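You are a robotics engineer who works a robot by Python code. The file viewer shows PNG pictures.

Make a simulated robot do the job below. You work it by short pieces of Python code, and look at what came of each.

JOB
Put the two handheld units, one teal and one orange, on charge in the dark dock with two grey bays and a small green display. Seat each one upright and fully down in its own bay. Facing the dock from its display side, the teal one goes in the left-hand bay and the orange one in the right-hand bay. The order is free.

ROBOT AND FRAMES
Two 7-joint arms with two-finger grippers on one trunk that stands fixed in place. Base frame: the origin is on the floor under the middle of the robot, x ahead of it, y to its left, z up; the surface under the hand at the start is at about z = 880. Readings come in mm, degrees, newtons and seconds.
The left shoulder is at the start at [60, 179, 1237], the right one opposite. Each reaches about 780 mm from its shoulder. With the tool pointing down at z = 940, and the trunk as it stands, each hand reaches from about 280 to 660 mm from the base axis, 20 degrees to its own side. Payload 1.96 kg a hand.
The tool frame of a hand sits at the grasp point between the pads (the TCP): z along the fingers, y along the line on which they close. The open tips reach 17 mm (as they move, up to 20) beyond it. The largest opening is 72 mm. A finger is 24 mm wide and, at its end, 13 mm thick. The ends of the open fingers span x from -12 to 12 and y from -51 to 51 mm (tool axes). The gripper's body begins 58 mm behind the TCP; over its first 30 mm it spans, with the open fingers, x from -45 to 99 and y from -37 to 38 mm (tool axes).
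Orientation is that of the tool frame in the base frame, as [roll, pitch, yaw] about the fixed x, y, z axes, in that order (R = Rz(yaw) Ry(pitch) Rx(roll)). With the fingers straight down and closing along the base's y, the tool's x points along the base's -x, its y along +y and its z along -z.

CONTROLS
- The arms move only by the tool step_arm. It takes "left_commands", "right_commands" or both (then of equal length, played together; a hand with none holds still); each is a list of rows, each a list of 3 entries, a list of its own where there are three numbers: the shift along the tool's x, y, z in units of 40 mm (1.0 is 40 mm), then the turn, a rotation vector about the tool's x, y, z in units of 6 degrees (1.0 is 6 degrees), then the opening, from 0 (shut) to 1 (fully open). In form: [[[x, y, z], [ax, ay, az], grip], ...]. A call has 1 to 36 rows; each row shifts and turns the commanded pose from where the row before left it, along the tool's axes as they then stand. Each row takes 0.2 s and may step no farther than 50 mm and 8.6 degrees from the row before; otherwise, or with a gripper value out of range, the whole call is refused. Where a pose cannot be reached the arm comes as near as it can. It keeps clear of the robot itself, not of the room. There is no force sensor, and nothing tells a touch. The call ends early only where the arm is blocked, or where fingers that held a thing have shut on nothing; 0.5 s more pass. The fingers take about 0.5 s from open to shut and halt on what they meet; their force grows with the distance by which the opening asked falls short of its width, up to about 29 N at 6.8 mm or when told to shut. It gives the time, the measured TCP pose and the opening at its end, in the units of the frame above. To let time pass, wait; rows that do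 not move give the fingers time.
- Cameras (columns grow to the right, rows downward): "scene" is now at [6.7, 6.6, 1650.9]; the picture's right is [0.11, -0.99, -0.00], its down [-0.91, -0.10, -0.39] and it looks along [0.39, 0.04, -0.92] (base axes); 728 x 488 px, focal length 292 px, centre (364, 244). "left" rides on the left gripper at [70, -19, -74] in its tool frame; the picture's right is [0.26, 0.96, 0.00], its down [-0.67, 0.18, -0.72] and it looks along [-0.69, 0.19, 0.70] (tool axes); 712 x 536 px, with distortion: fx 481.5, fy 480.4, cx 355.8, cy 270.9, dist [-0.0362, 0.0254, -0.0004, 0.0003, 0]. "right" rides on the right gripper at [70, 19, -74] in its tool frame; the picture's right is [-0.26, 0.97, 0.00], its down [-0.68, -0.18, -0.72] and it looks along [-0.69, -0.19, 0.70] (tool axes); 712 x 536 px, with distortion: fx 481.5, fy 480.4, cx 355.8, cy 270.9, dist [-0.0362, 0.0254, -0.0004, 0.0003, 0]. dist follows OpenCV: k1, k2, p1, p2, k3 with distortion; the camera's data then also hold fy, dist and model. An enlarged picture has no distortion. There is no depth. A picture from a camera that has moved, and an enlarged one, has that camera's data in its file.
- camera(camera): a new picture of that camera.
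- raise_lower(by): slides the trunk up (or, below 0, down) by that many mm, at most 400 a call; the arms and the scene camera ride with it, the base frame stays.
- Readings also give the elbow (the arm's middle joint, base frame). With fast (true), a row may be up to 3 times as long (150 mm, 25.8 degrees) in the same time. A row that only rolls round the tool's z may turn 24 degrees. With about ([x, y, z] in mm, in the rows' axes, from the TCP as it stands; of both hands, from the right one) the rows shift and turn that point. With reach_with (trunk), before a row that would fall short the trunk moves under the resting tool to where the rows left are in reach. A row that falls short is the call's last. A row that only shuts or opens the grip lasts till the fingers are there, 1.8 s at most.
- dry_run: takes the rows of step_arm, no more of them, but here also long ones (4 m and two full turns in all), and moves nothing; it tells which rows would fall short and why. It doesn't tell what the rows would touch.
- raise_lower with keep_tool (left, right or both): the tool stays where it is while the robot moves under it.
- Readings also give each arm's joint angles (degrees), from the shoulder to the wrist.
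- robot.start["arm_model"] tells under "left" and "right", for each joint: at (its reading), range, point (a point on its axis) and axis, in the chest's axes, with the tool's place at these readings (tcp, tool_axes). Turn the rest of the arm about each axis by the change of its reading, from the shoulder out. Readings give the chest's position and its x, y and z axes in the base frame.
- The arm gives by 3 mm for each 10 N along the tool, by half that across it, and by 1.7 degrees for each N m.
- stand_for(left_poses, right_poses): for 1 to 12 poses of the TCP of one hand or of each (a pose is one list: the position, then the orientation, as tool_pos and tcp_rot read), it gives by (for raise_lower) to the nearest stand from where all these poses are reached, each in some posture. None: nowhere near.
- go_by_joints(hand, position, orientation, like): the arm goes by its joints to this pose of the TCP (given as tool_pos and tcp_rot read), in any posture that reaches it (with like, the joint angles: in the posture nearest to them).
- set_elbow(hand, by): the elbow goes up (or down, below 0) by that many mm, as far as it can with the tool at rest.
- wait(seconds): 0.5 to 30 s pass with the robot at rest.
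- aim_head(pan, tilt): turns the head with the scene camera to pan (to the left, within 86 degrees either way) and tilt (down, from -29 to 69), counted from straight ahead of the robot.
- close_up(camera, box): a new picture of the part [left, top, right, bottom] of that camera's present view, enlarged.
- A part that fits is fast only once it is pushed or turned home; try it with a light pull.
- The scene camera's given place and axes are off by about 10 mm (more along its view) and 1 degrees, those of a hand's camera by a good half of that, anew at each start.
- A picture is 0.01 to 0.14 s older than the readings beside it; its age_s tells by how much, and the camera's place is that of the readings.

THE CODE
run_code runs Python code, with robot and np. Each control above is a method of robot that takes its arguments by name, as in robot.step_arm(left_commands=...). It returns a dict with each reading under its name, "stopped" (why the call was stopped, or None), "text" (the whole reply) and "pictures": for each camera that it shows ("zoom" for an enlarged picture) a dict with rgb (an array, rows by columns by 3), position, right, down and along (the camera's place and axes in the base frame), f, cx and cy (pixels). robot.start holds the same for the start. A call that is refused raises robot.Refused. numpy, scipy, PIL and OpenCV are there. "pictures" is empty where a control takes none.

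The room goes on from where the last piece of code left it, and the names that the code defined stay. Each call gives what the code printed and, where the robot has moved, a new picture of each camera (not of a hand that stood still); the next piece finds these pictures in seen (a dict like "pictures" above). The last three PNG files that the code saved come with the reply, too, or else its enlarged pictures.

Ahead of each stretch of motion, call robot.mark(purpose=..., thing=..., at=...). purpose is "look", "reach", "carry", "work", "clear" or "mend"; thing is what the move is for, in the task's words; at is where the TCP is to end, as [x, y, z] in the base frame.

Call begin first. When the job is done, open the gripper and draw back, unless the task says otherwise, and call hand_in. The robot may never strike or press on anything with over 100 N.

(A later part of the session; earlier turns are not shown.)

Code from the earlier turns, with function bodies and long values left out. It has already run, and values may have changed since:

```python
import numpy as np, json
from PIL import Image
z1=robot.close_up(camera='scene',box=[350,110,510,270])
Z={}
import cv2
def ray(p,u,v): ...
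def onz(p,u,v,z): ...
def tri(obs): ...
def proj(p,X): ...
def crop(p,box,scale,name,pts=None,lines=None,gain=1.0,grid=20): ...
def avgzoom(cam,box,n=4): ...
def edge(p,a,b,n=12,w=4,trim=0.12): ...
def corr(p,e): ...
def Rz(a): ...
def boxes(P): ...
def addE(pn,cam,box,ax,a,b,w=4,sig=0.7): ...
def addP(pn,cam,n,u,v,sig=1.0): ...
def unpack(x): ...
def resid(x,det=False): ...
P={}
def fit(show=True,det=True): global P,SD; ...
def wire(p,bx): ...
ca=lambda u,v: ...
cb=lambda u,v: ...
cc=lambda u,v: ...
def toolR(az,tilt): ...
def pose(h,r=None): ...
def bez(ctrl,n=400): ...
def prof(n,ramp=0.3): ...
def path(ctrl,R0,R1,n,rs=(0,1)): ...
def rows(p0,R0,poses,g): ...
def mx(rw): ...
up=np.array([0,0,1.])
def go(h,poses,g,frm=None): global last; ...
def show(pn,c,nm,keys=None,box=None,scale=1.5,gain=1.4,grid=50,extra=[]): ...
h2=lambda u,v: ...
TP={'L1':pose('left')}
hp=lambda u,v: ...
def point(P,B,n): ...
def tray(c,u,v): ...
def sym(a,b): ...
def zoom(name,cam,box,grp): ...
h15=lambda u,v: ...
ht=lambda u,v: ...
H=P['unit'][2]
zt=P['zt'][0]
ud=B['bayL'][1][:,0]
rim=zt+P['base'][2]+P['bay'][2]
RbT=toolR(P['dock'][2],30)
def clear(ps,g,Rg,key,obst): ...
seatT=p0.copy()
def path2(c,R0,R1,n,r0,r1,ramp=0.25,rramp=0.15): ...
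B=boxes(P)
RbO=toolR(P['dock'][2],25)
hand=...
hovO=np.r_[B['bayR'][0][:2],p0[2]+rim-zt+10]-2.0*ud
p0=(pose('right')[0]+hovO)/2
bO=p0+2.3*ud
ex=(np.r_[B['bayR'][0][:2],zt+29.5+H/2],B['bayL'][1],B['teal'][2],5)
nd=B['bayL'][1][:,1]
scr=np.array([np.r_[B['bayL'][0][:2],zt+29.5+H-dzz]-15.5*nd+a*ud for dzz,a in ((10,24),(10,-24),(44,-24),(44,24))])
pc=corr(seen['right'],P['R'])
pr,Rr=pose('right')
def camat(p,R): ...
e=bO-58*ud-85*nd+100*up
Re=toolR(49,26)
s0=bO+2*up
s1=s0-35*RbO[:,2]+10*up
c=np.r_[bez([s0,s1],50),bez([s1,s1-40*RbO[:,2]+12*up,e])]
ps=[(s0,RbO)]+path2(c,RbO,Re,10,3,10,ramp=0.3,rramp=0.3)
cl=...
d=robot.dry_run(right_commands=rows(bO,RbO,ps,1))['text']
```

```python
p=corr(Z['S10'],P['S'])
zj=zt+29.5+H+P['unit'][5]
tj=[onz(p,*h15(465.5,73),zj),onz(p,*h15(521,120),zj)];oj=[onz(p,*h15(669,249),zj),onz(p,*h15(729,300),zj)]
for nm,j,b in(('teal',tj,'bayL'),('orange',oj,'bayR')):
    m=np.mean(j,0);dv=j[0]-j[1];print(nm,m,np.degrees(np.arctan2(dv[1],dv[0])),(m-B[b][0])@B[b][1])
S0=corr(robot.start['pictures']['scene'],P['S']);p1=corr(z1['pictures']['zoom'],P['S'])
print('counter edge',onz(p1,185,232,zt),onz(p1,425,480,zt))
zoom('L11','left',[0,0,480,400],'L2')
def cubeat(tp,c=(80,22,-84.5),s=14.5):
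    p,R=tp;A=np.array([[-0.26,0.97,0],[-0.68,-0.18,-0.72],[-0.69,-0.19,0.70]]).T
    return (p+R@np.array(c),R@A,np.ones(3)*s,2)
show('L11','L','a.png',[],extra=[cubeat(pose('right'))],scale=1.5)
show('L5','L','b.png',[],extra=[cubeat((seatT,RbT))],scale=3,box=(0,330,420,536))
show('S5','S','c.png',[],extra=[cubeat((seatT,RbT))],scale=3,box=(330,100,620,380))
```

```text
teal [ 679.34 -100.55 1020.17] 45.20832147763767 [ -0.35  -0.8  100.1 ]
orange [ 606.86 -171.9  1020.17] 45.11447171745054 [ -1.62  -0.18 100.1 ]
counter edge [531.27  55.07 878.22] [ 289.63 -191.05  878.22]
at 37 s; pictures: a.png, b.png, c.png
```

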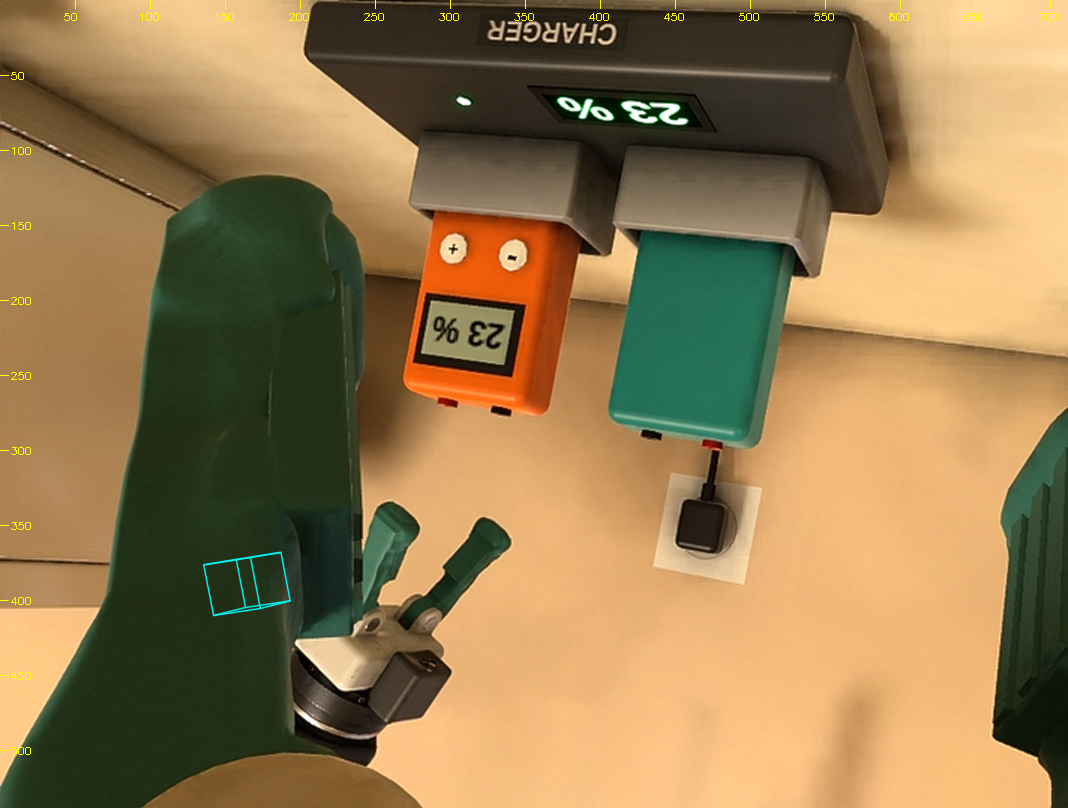

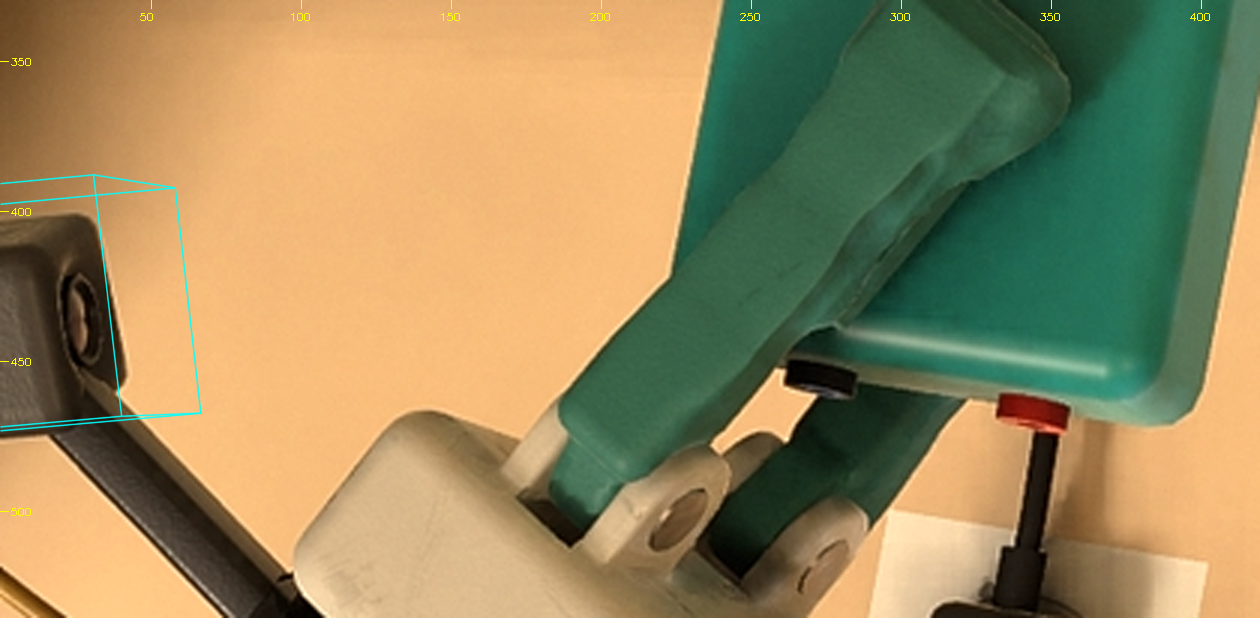

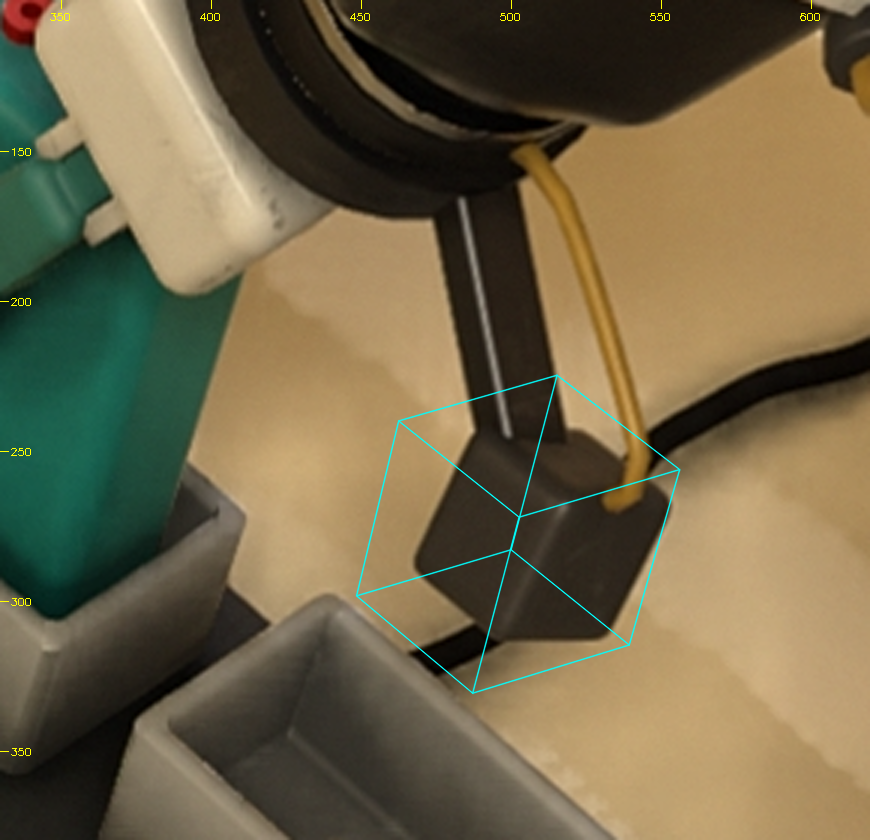

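```python
topz=zt+29.5+H;cT=np.r_[B['bayL'][0][:2],0]-0.3*ud-0.5*nd
B['orangeS']=(np.r_[606.9,-171.9,zt+29.5+H/2+1.5],B['bayL'][1],B['teal'][2]+[0,0,1.5],5)
Rx=toolR(45,27);gX=cT-7*ud+(topz-9)*up
azD=-80;fD=np.array([np.cos(np.radians(azD)),np.sin(np.radians(azD)),0]);cD=np.array([432,-158,0.])
RD=toolR(azD,27);gD=cD-7*fD+(gX[2]-29.5)*up
RE=toolR(azD,-28);gE=cD+6*fD+(zt+H-13)*up
RF=toolR(45-180,-28);gF=np.r_[B['bayL'][0][:2],topz-13]-6*ud
def bpts(bx,n=5):
    c,R,h,r=bx;g=np.linspace(-1,1,n);return np.array([c+R@(h*np.array([a,b,d])) for a in g for b in g for d in g])
I3=np.eye(3);o3=np.zeros(3)
body=np.r_[bpts(cubeat((o3,I3))),bpts((np.array([-10,0,-80.]),I3,np.array([35,38,22.]),0))]
fing=np.array([[x,y,z] for x in(-12,12) for y in(-46,-27,27,46) for z in(20,0,-20)],float)
def dist(w,o): return round(float(np.linalg.norm(np.maximum(np.abs((w-B[o][0])@B[o][1])-B[o][2],0),axis=1).min()),1)
def chk(ps,loc,obs): print({o:min(dist(loc@R.T+p,o) for p,R in ps) for o in obs})
pA=e+np.array([-0.3,-1.0,0]);pre=gX+42*up-10*ud
psA=path2(np.r_[bez([pA,pre+55*up-14*ud,pre]),bez([pre,gX],50)],Re,Rx,13,0,8,ramp=0.3,rramp=.3)
chk(psA,body,['orangeS','tealS']);chk(psA,fing,['orangeS','tealS'])
uloc=(bpts(B['tealS'])-gX)@Rx
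l1=gX+34*up;d1=gD+12*up
cB_=np.r_[bez([gX,l1],50),bez([l1,l1+35*up,l1+30*up+95*nd-20*ud,d1+70*up+np.array([20,50,0]),d1+45*up,d1]),bez([d1,gD-1.5*up],50)]
psB=path2(cB_,Rx,RD,28,6,24,ramp=0.22)
chk(psB,body,['orangeS']);chk(psB,fing,['orangeS']);chk(psB,uloc,['orangeS','bayR']);chk(psB[8:],uloc,['base','bayL'])
for p,R in psB:print(p,dist(uloc@R.T+p,'bayL'),dist(uloc@R.T+p,'base'))
print(mx(rows(gX,Rx,psB,0)))
print(robot.dry_run(right_commands=rows(pA,Re,psA[2::2]+psB[3::2]+[(gE,RE),(gE+60*up,RE),((gE+gF)/2+70*up+40*nd,toolR(-110,-28)),(gF+45*up,RF),(gF,RF),(gF-80*RF[:,2]+25*up,RF)],0.8))['text'])
```

```text
{'orangeS': 7.0, 'tealS': 37.1}
{'orangeS': 43.8, 'tealS': 11.6}
{'orangeS': 8.9}
{'orangeS': 23.6}
{'orangeS': 20.5, 'bayR': 27.9}
{'base': 40.4, 'bayL': 27.8}
[ 674.2  -105.25 1010.03] 0.0 7.1
[ 674.2  -105.25 1015.58] 0.0 12.7
[ 674.2  -105.25 1024.43] 0.0 21.5
[ 674.2  -105.25 1036.01] 0.0 33.1
[ 672.58 -104.31 1049.23] 11.1 46.3
[ 662.31  -99.75 1058.27] 20.2 55.4
[ 648.79  -95.51 1062.66] 24.6 59.8
[ 634.44  -92.41 1064.9 ] 26.8 62.0
[ 619.76  -90.37 1065.94] 27.8 63.0
[ 604.93  -89.3  1066.18] 29.1 63.3
[ 590.08  -89.12 1065.81] 31.2 62.9
[ 575.25  -89.77 1064.95] 34.5 62.1
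[ 560.51  -91.22 1063.66] 43.5 60.8
[ 545.91  -93.42 1061.96] 56.2 59.1
[ 531.5   -96.36 1059.84] 66.8 57.0
[ 517.32 -100.02 1057.3 ] 77.6 54.4
[ 503.44 -104.41 1054.27] 90.8 51.4
[ 489.95 -109.51 1050.68] 105.8 48.2
[ 476.97 -115.34 1046.4 ] 122.0 44.9
[ 464.66 -121.87 1041.23] 139.2 40.8
[ 453.32 -129.05 1034.86] 156.7 40.4
[ 443.44 -136.65 1026.79] 173.6 47.4
[ 435.96 -143.9  1016.55] 185.0 55.3
[ 431.94 -149.05 1004.74] 190.2 59.4
[ 430.82 -151.03  993.43] 191.6 60.9
[ 430.78 -151.11  984.58] 191.7 61.0
[ 430.78 -151.11  979.03] 191.7 61.0
[ 430.78 -151.11  977.14] 191.7 61.0
(np.float64(14.864282420840988), np.float64(7.767751890698293))
every row is in reach
at 37 s; pictures: scene
```

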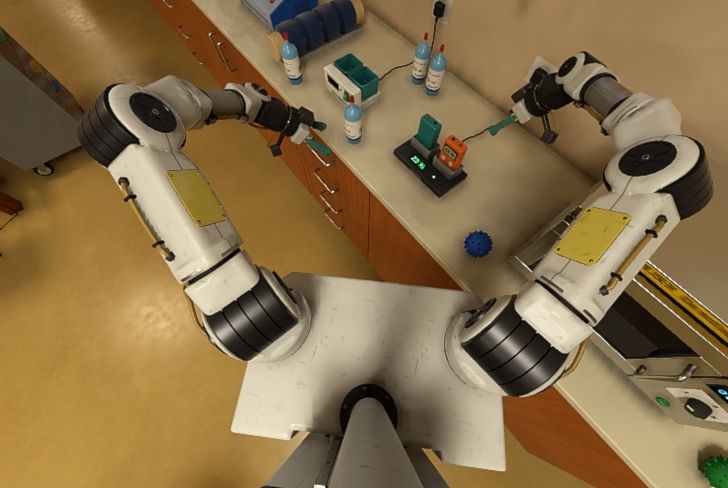

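```python
robot.mark(purpose='mend',thing='teal handheld unit, seated back to front: grip it again',at=gX.tolist())
go('right',psA+[psA[-1]]*2,list(np.linspace(1,0.75,6))+[0.75]*7+[0,0],frm=(pA,Re))
TP['G3']=pose('right')
zoom('L12','left',[170,30,450,270],'L2')
```

```text
max step (np.float64(22.13309989576779), np.float64(0.6538495506640969)) 15
time_s: 40.6
left_tool_pos: [545.5, 188.8, 1057.3]
left_tcp_rot: [-179.9, 45.3, 108.4]
left_finger_gap: 72.1
left_joint angles: [45.7, 55.2, 39.0, 89.6, 20.1, 45.7, -106.6]
left_elbow: [240.1, 332.3, 1371.8]
right_tool_pos: [673.9, -104.8, 1007.8]
right_tcp_rot: [-179.7, 27.1, -134.8]
right_finger_gap: 30.3
right_joint angles: [15.8, 73.2, 37.8, 53.3, -22.2, 41.2, -39.3]
right_elbow: [324.9, -229.9, 1289.1]
right joints allow a turn about the tool's z of: [240.0, -140.0]
trunk travel left (down, up): [-782.0, 208.0]
chest position: [4.4, 0.7, 1236.9]
chest axes: [[1.0, 0.0, -0.0029], [0.0, 1.0, -0.0005], [0.0029, 0.0005, 1.0]]
head pan, tilt: [6.5, 66.9]
stopped None err [-0.3   0.45 -0.34] [-0.12 -0.26  0.06]
at 41 s; pictures: scene, right, 090_zoom.png
```

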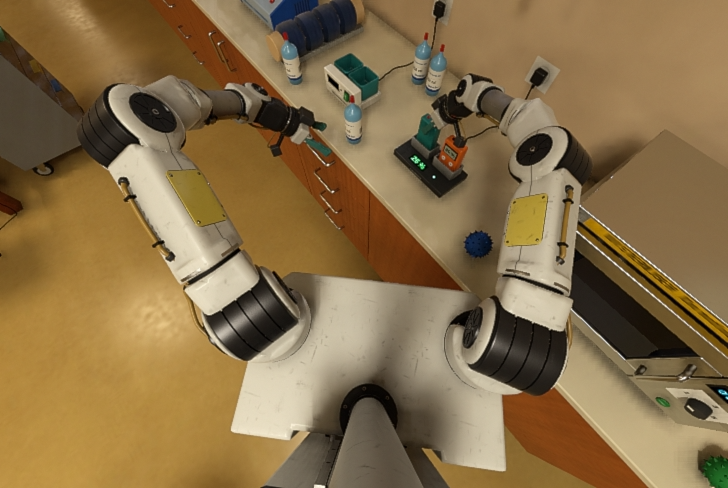

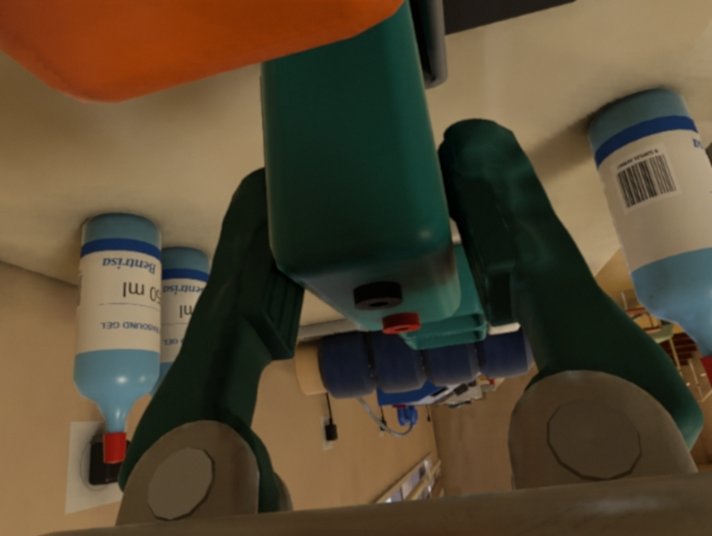

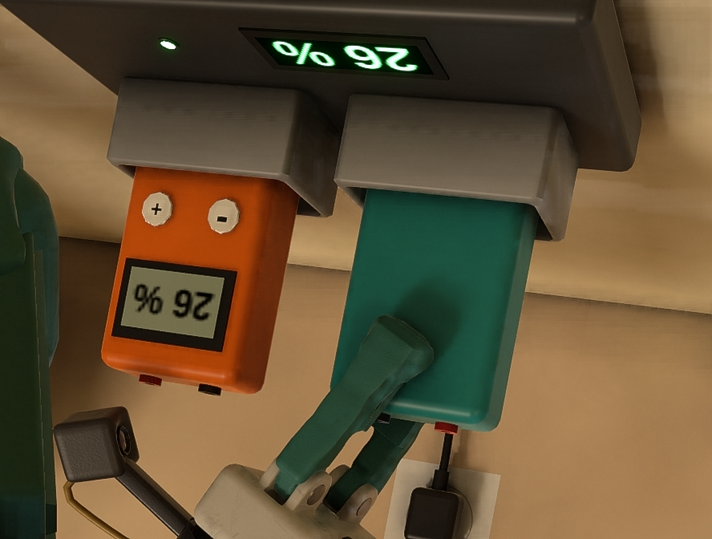

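```python
cB_=np.r_[bez([gX,l1],50),bez([l1,l1+35*up,l1+30*up+95*nd-20*ud,d1+70*up+np.array([20,50,0]),d1+45*up,d1]),bez([d1,gD-0.5*up],50)]
psB=path2(cB_,Rx,RD,28,6,24,ramp=0.22)
robot.mark(purpose='mend',thing='teal handheld unit: stand it on the counter to turn it round',at=gD.tolist())
go('right',psB,0,frm=(gX,Rx))
zoom('L13','left',[0,0,240,200],'L2')
ex=(cD+(zt+H/2)*up,Rz(azD),B['teal'][2],5)
show('L13','L','a.png',['base'],extra=[ex])
```

```text
max step (np.float64(14.82182894257983), np.float64(7.767751890698293)) 28
time_s: 47.1
left_tool_pos: [545.0, 189.6, 1056.6]
left_tcp_rot: [-180.0, 45.5, 108.5]
left_finger_gap: 72.1
left_joint angles: [45.5, 55.4, 38.9, 89.3, 20.0, 45.7, -106.5]
left_elbow: [242.7, 333.4, 1369.3]
right_tool_pos: [431.5, -150.4, 977.7]
right_tcp_rot: [-179.8, 27.2, 100.2]
right_finger_gap: 30.3
right_joint angles: [-44.4, 47.3, -29.8, 112.6, -10.0, 30.6, 110.9]
right_elbow: [231.1, -37.1, 1398.4]
right joints allow a turn about the tool's z of: [110.0, -320.0]
trunk travel left (down, up): [-782.0, 208.0]
chest position: [2.3, 1.0, 1236.3]
chest axes: [[1.0, 0.0, -0.0019], [0.0, 1.0, -0.0011], [0.0019, 0.0011, 1.0]]
head pan, tilt: [6.5, 66.9]
stopped None err [ 0.72  0.71 -0.44] [-0.23  0.14  0.11]
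at 47 s; pictures: scene, right, a.png
```

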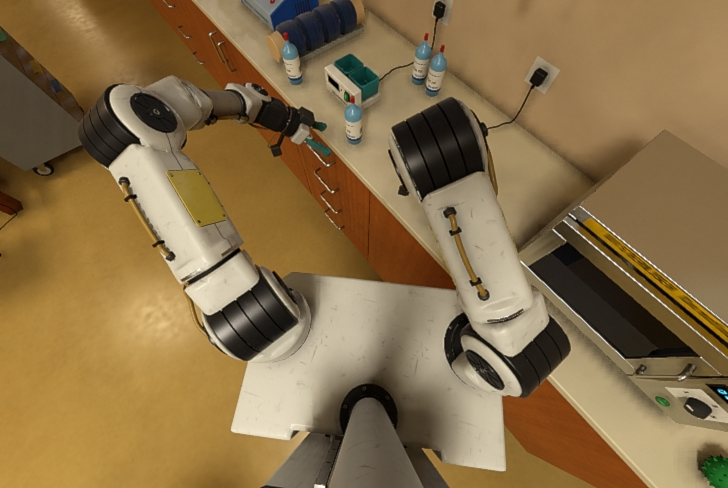

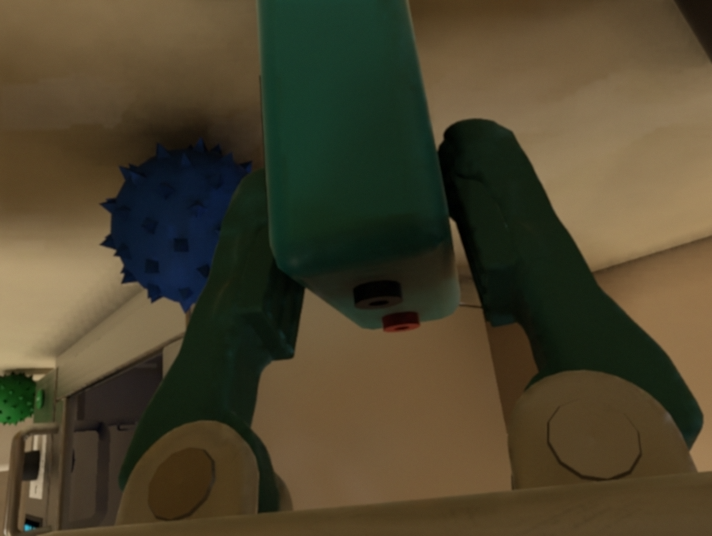

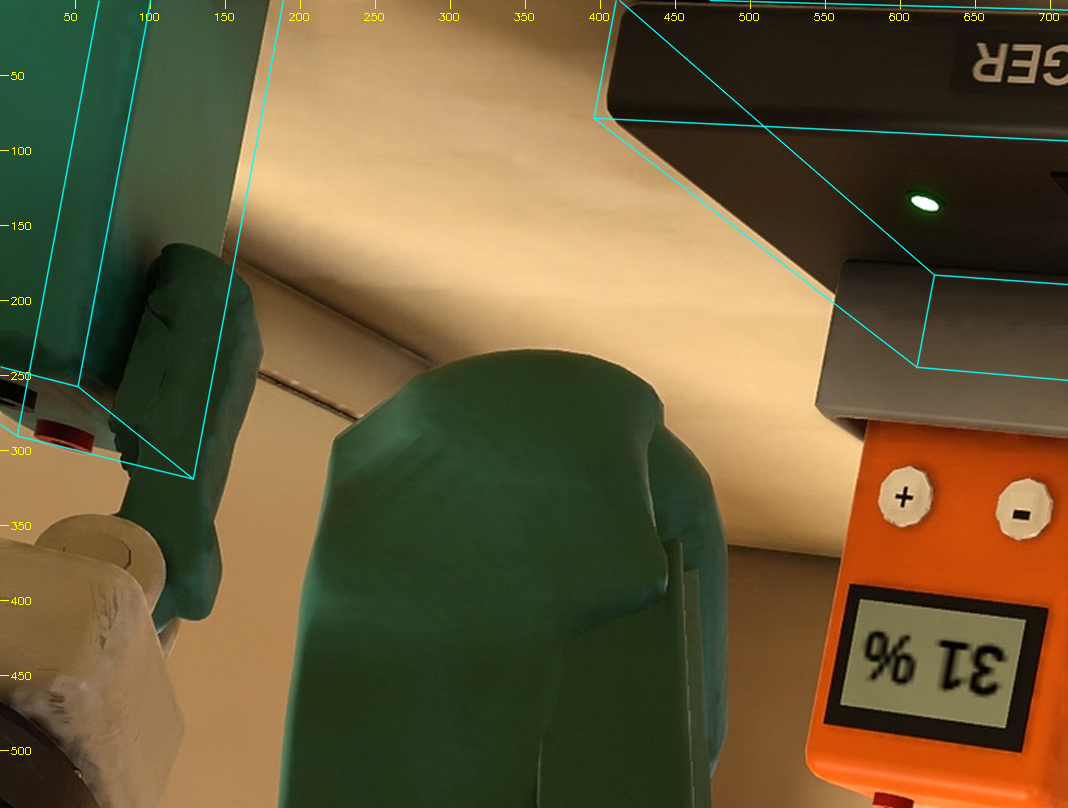

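```python
p0=gD-0.5*up
psC=[(p0,RD)]+path2(bez([p0,gE]),RD,RE,9,0,9,ramp=0.25,rramp=0.25)
robot.mark(purpose='mend',thing='teal handheld unit: regrip from the other side',at=gE.tolist())
d=robot.dry_run(right_commands=rows(p0,RD,psC,0.75))['text'];print(d,mx(rows(p0,RD,psC,0.75)))
if 'every row' in d:
    go('right',psC+[psC[-1]]*2,[0.75]*len(psC)+[0,0],frm=(p0,RD))
    TP['G4']=pose('right')
    zoom('L14','left',[0,0,240,200],'L2');zoom('R14','right',[100,0,620,400],'R14')
    show('L14','L','a.png',[],extra=[ex],scale=1.2);show('R14','R','b.png',[],extra=[ex])
```

```text
every row is in reach (np.float64(1.815364974188228), np.float64(7.416305881526284))
max step (np.float64(1.815364974188228), np.float64(7.416305881526284)) 12
time_s: 51.3
left_tool_pos: [546.1, 190.0, 1056.8]
left_tcp_rot: [180.0, 45.3, 108.5]
left_finger_gap: 72.1
left_joint angles: [45.6, 55.4, 38.9, 89.4, 20.1, 45.7, -106.6]
left_elbow: [242.7, 333.4, 1369.3]
right_tool_pos: [433.3, -164.1, 974.1]
right_tcp_rot: [-179.8, -28.3, 100.0]
right_finger_gap: 30.3
right_joint angles: [25.2, 47.1, 16.5, 106.8, 21.7, 40.7, 49.2]
right_elbow: [261.6, -261.8, 1395.2]
right joints allow a turn about the tool's z of: [140.0, -270.0]
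trunk travel left (down, up): [-782.0, 208.0]
chest position: [1.8, 0.6, 1237.2]
chest axes: [[1.0, 0.0, -0.0024], [0.0, 1.0, -0.0002], [0.0024, 0.0002, 1.0]]
head pan, tilt: [6.5, 66.9]
stopped None err [ 0.26 -0.19 -0.54] [0.26 0.23 0.09]
at 51 s; pictures: scene, right, a.png, b.png
```

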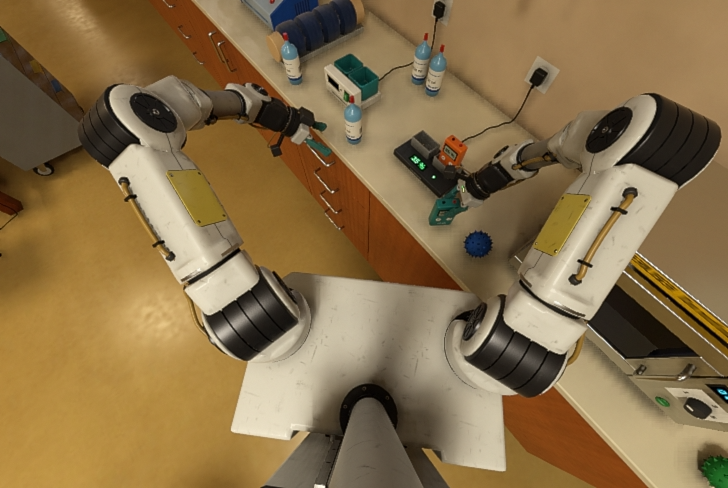

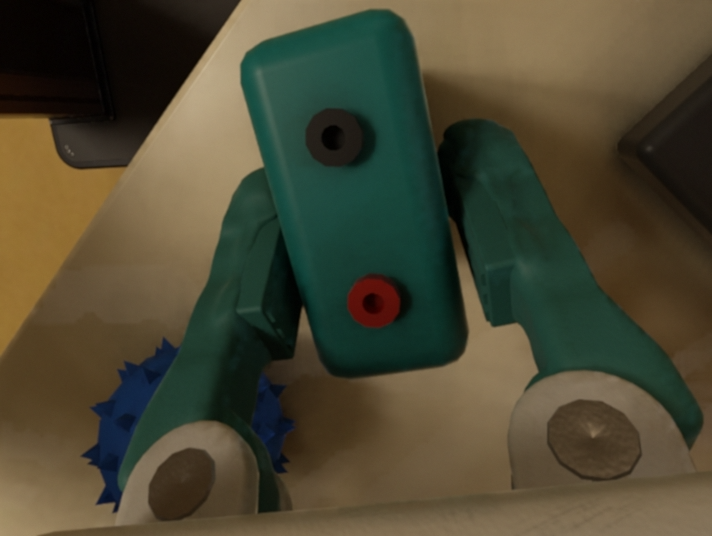

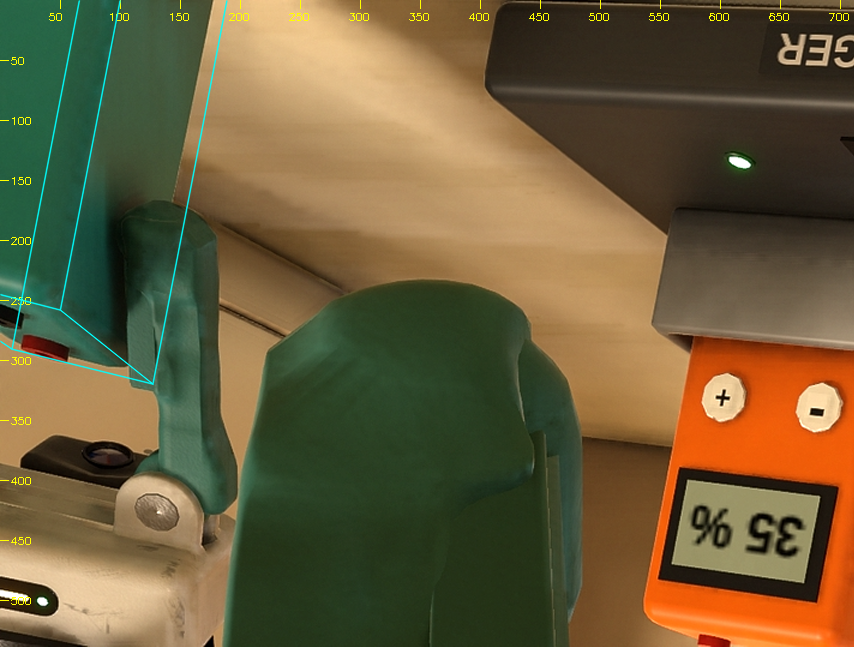

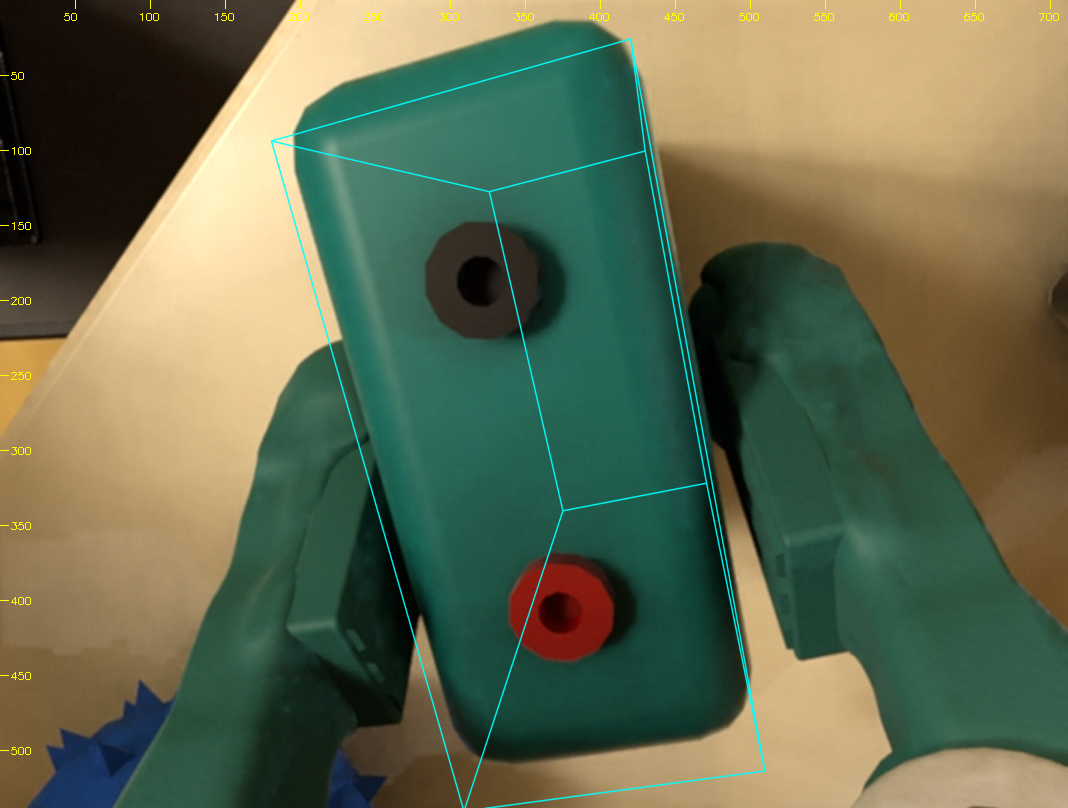

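```python
gF=np.r_[B['bayL'][0][:2],gE[2]+29.5]-7.7*ud;hovF=gF+39*up
uloc=(bpts((gE*[1,1,0]-7.7*fD+(zt+H/2)*up,Rz(azD),B['teal'][2],5))-gE)@RE
cD_=bez([gE,gE+70*up,gE+100*up+np.array([15,45,0]),hovF+22*up+105*nd-25*ud,hovF+28*up,hovF])
psD=path2(cD_,RE,RF,20,2,16,ramp=0.28,rramp=0.25)
chk(psD,body,['orangeS']);chk(psD,fing,['orangeS']);chk(psD,uloc,['orangeS','bayR','bayL','base']);chk([(gF-2*up,RF)],body,['orangeS'])
ok=min(dist(uloc@R.T+p,'orangeS') for p,R in psD)>18 and min(dist(uloc@R.T+p,'bayL') for p,R in psD)>7
d=robot.dry_run(right_commands=rows(gE,RE,psD+[(gF,RF)],0))['text'];print(d,ok)
if 'every row' in d and ok:
    robot.mark(purpose='carry',thing='teal handheld unit to the left-hand bay, screen to the front',at=gF.tolist())
    go('right',psD,0,frm=(gE,RE))
    zoom('L15','left',[220,40,470,280],'L2');zoom('S15','scene',[372,100,493,181],'S15')
    ex=(np.r_[B['bayL'][0][:2],rim+10+H/2],B['bayL'][1],B['teal'][2],5)
    show('L15','L','a.png',['bayL'],extra=[ex],scale=2);show('S15','S','b.png',['bayL'],extra=[ex],scale=1.5)
```

```text
{'orangeS': 53.1}
{'orangeS': 28.0}
{'orangeS': 18.9, 'bayR': 29.4, 'bayL': 9.0, 'base': 44.3}
{'orangeS': 12.1}
every row is in reach True
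max step (np.float64(19.92049246662824), np.float64(4.78512225486436)) 20
time_s: 55.8
left_tool_pos: [546.1, 190.4, 1056.7]
left_tcp_rot: [180.0, 45.3, 108.5]
left_finger_gap: 72.1
left_joint angles: [45.7, 55.3, 39.0, 89.6, 20.1, 45.6, -106.6]
left_elbow: [238.6, 333.5, 1368.2]
right_tool_pos: [672.4, -103.9, 1042.8]
right_tcp_rot: [-179.8, -27.8, 45.1]
right_finger_gap: 30.3
right_joint angles: [-1.6, 63.0, -1.1, 55.4, 29.2, 44.4, 118.2]
right_elbow: [315.6, -171.2, 1331.4]
right joints allow a turn about the tool's z of: [60.0, -320.0]
trunk travel left (down, up): [-782.0, 208.0]
chest position: [3.2, 0.4, 1237.4]
chest axes: [[1.0, 0.0, -0.003], [0.0, 1.0, -0.0006], [0.003, 0.0006, 1.0]]
head pan, tilt: [6.5, 66.9]
stopped None err [-1.16  1.27 -0.34] [-0.02  0.27  0.19]
at 56 s; pictures: scene, right, a.png, b.png
```

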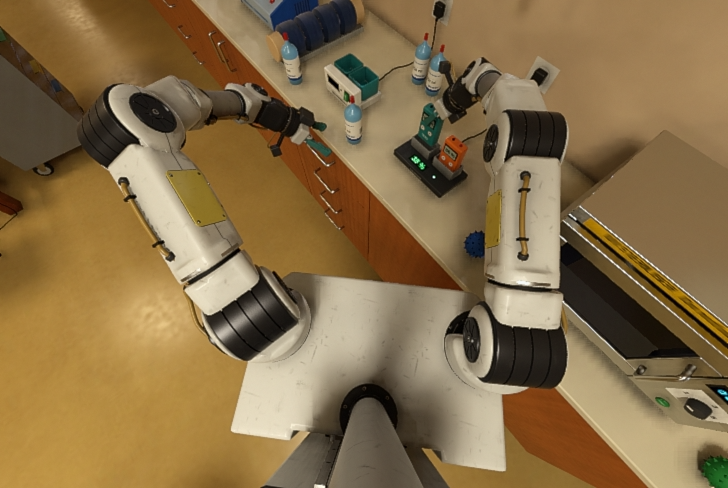

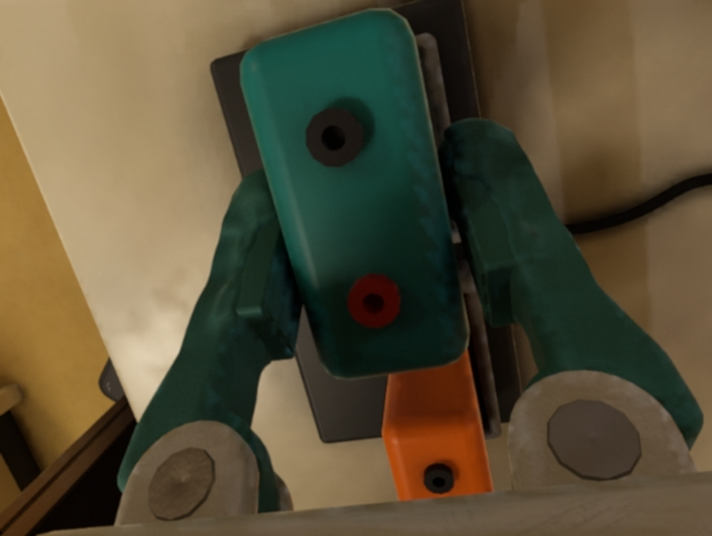

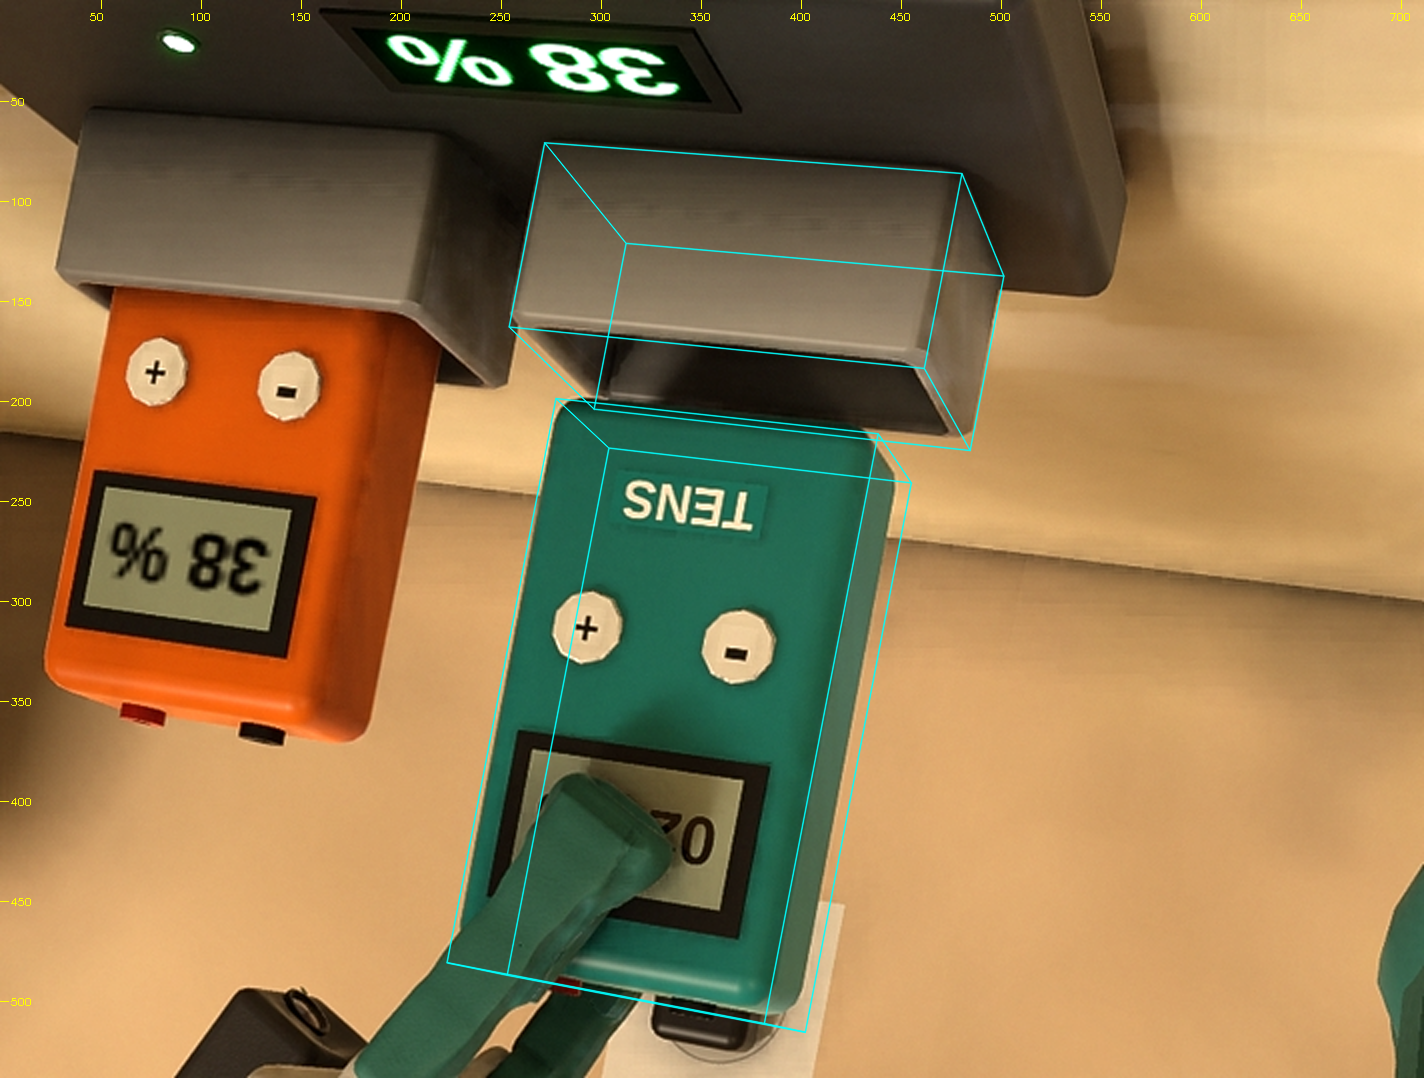

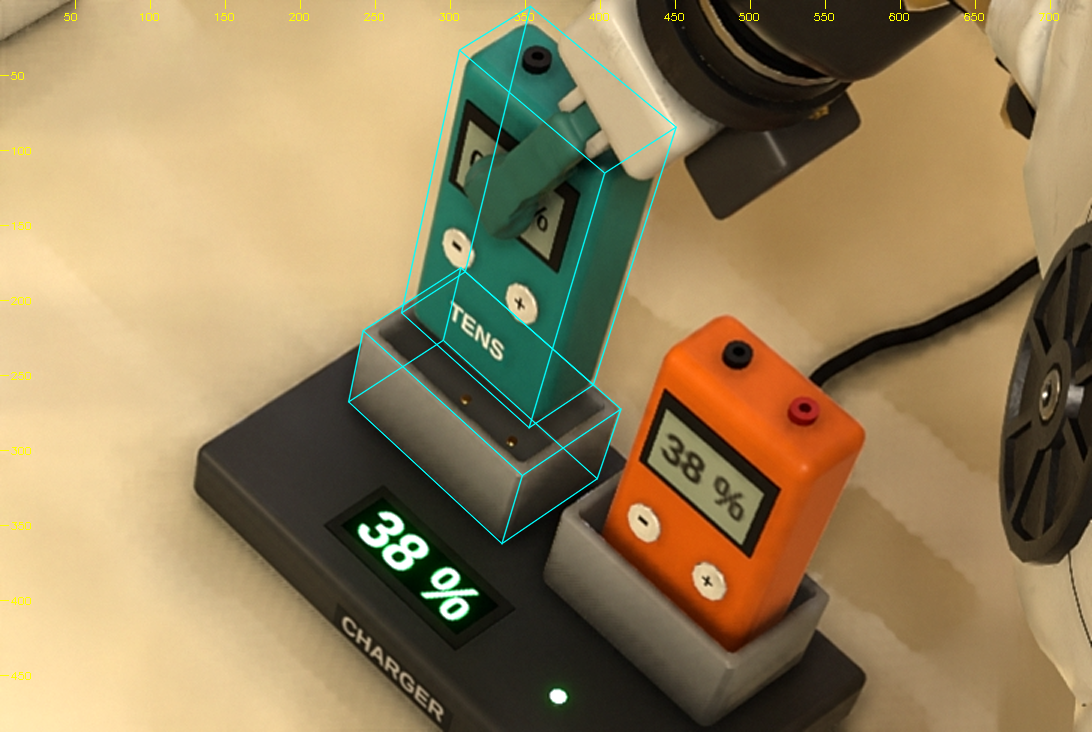

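```python
bF=gF+0.8*ud-2.5*up
robot.mark(purpose='carry',thing='teal handheld unit into the left-hand bay',at=bF.tolist())
go('right',path([hovF,bF],RF,RF,7),0,frm=(hovF,RF))
zoom('L16','left',[190,10,470,250],'L2');zoom('S16','scene',[372,105,500,195],'S16')
```

```text
max step (np.float64(7.502360860430097), np.float64(0.0)) 7
time_s: 57.5
left_tool_pos: [545.2, 191.1, 1057.7]
left_tcp_rot: [179.9, 45.5, 108.3]
left_finger_gap: 72.1
left_joint angles: [45.7, 55.3, 39.0, 89.5, 20.1, 45.6, -106.6]
left_elbow: [238.6, 333.5, 1368.2]
right_tool_pos: [673.6, -104.0, 1003.8]
right_tcp_rot: [-179.8, -28.2, 45.1]
right_finger_gap: 30.3
right_joint angles: [-1.2, 68.6, -0.1, 52.7, 30.0, 41.7, 116.3]
right_elbow: [326.6, -171.4, 1303.8]
right joints allow a turn about the tool's z of: [60.0, -320.0]
trunk travel left (down, up): [-782.0, 208.0]
chest position: [2.5, 0.8, 1237.4]
chest axes: [[1.0, -0.0001, -0.0022], [0.0001, 1.0, -0.0005], [0.0022, 0.0005, 1.0]]
head pan, tilt: [6.5, 66.9]
stopped None err [-0.53  0.61  2.16] [ 0.27 -0.02  0.19]
at 57 s; pictures: scene, right, 106_zoom.png, 107_zoom.png
```

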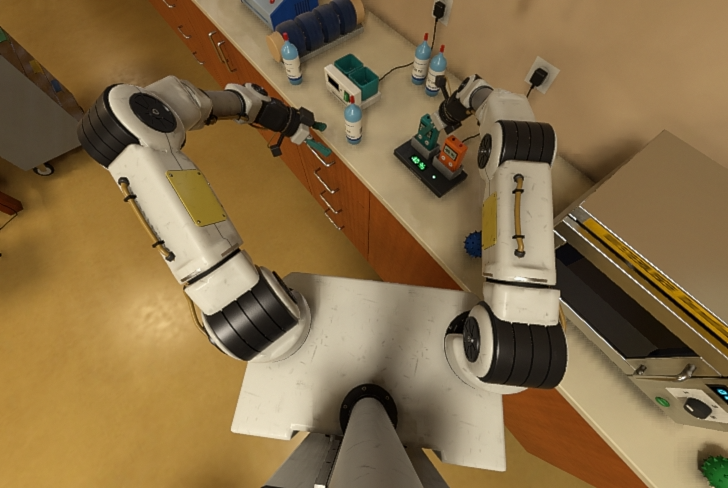

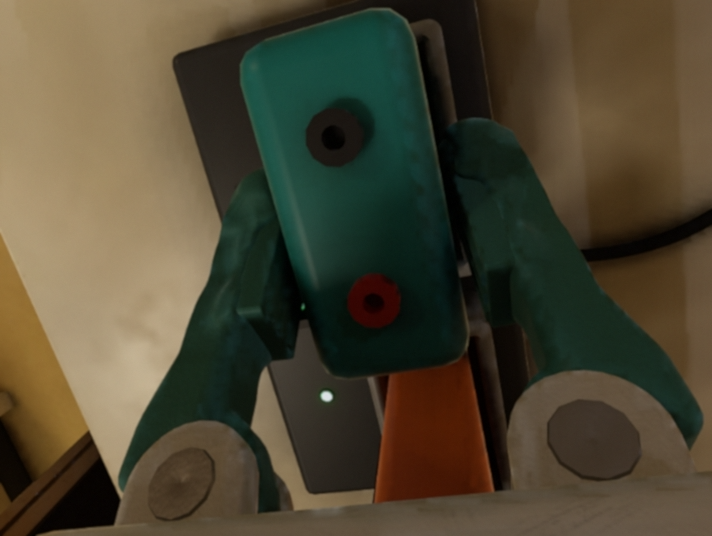

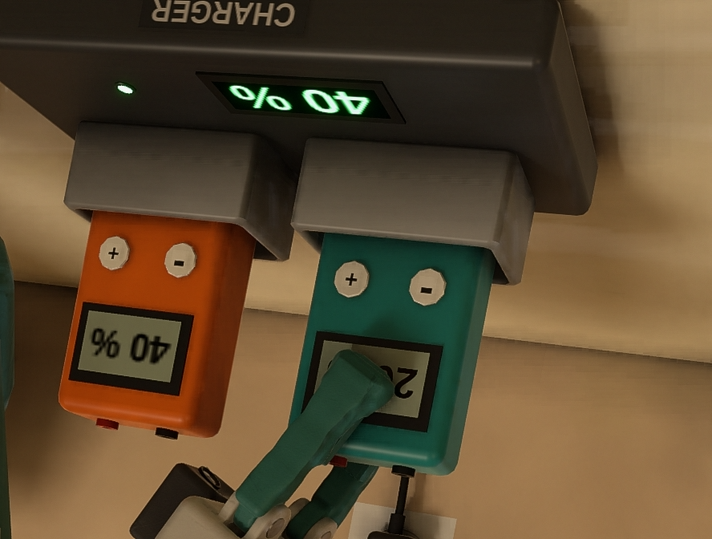

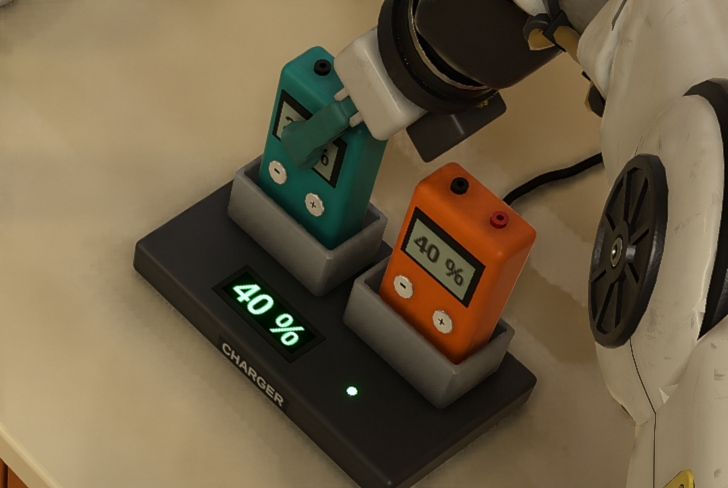

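```python
s0=bF+2*up;eF=s0+125*up-75*ud
ps=[(s0,RF)]+path([s0,s0+70*up-20*ud,eF],RF,RF,8)
d=robot.dry_run(right_commands=rows(bF,RF,ps,1))['text'];print(d)
if 'every row' in d:
    robot.mark(purpose='clear',thing='teal handheld unit',at=eF.tolist())
    go('right',ps,1,frm=(bF,RF))
    zoom('L17','left',[170,10,470,240],'L2');zoom('S17','scene',[372,105,500,195],'S17')
    exs=[(np.r_[B[k][0][:2],zt+29.5+H/2],B['bayL'][1],B['teal'][2],5) for k in('bayL','bayR')]
    Image.fromarray(Z['L17']['rgb'][::-1,::-1]).save('a.png');show('S17','S','b.png',['base'],extra=exs,grid=0)
```

```text
every row is in reach
max step (np.float64(23.367325977297774), np.float64(0.0)) 9
time_s: 59.7
left_tool_pos: [544.5, 189.6, 1055.7]
left_tcp_rot: [-180.0, 45.2, 108.5]
left_finger_gap: 72.1
left_joint angles: [45.6, 55.4, 38.9, 89.4, 20.1, 45.7, -106.6]
left_elbow: [241.3, 332.9, 1370.9]
right_tool_pos: [621.5, -157.3, 1128.3]
right_tcp_rot: [-179.8, -28.2, 45.0]
right_finger_gap: 72.0
right_joint angles: [4.7, 41.8, -0.4, 76.9, 30.6, 46.4, 111.6]
right_elbow: [263.9, -192.5, 1411.2]
right joints allow a turn about the tool's z of: [70.0, -330.0]
trunk travel left (down, up): [-782.0, 208.0]
chest position: [3.0, 0.4, 1237.0]
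chest axes: [[1.0, 0.0, -0.0027], [0.0, 1.0, -0.0004], [0.0027, 0.0004, 1.0]]
head pan, tilt: [6.5, 66.9]
stopped None err [ 0.5   0.25 -0.34] [ 0.27 -0.02  0.09]
at 60 s; pictures: scene, right, a.png, b.png
```

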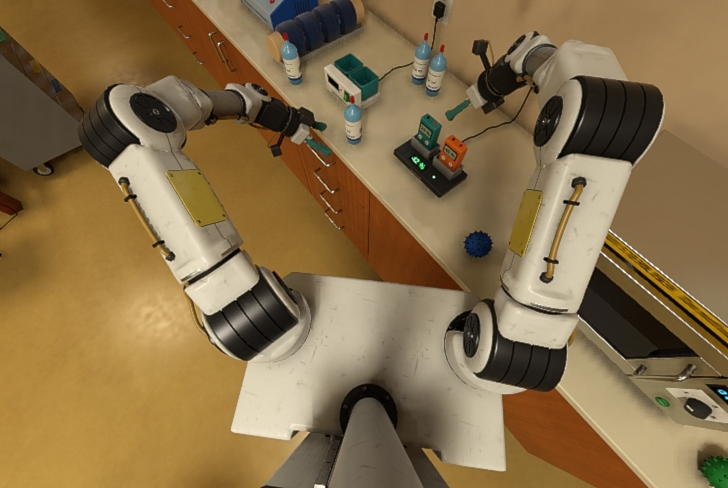

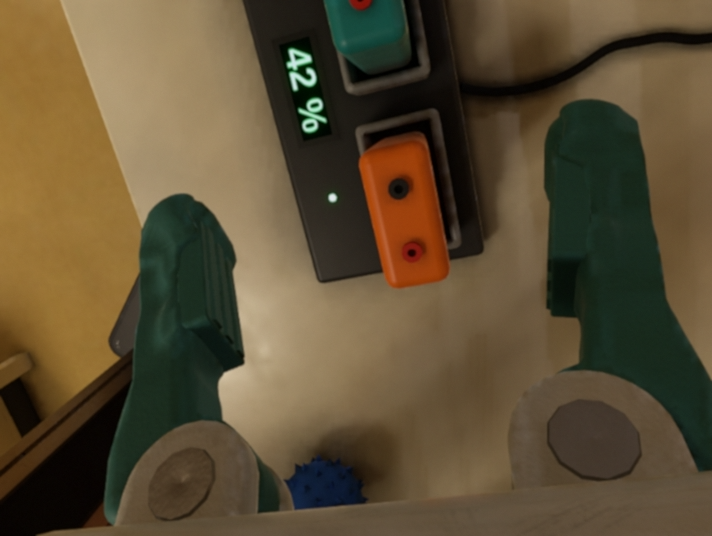

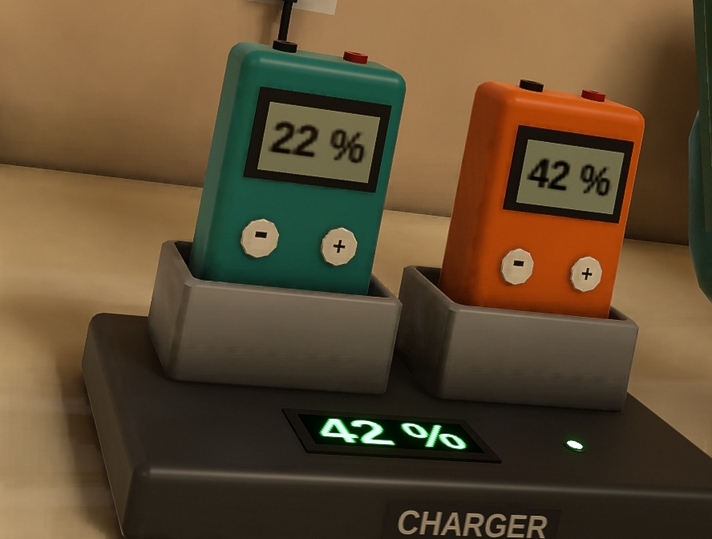

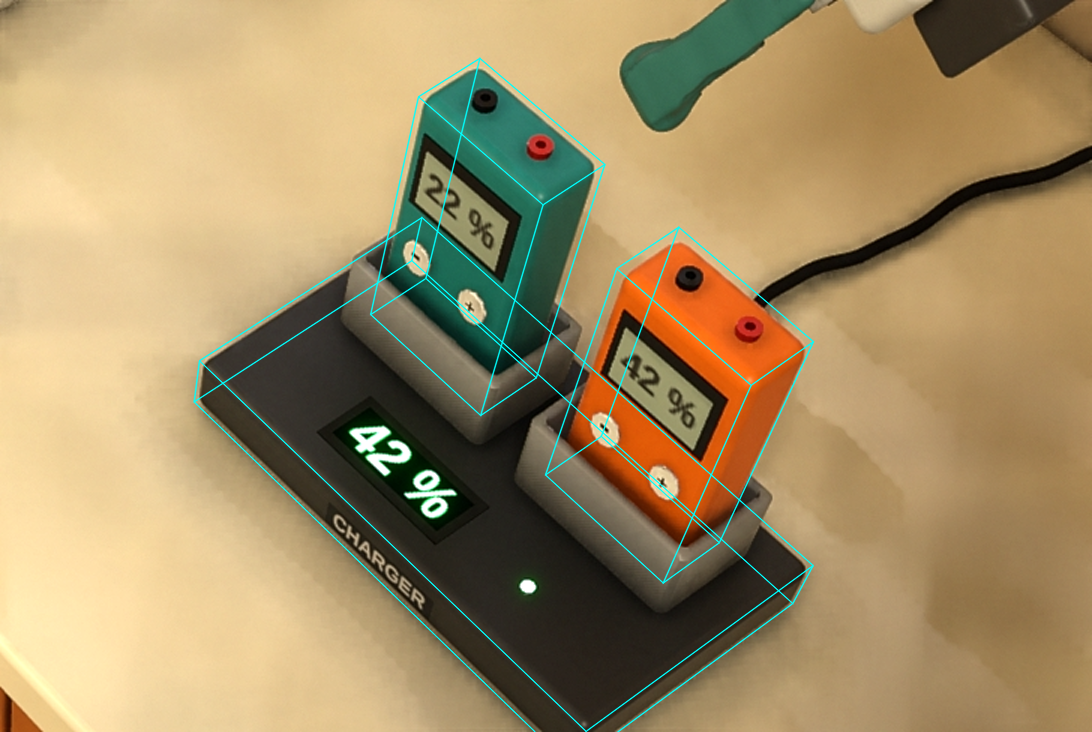

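Request:
hand_in()

```text
Handed in.
```

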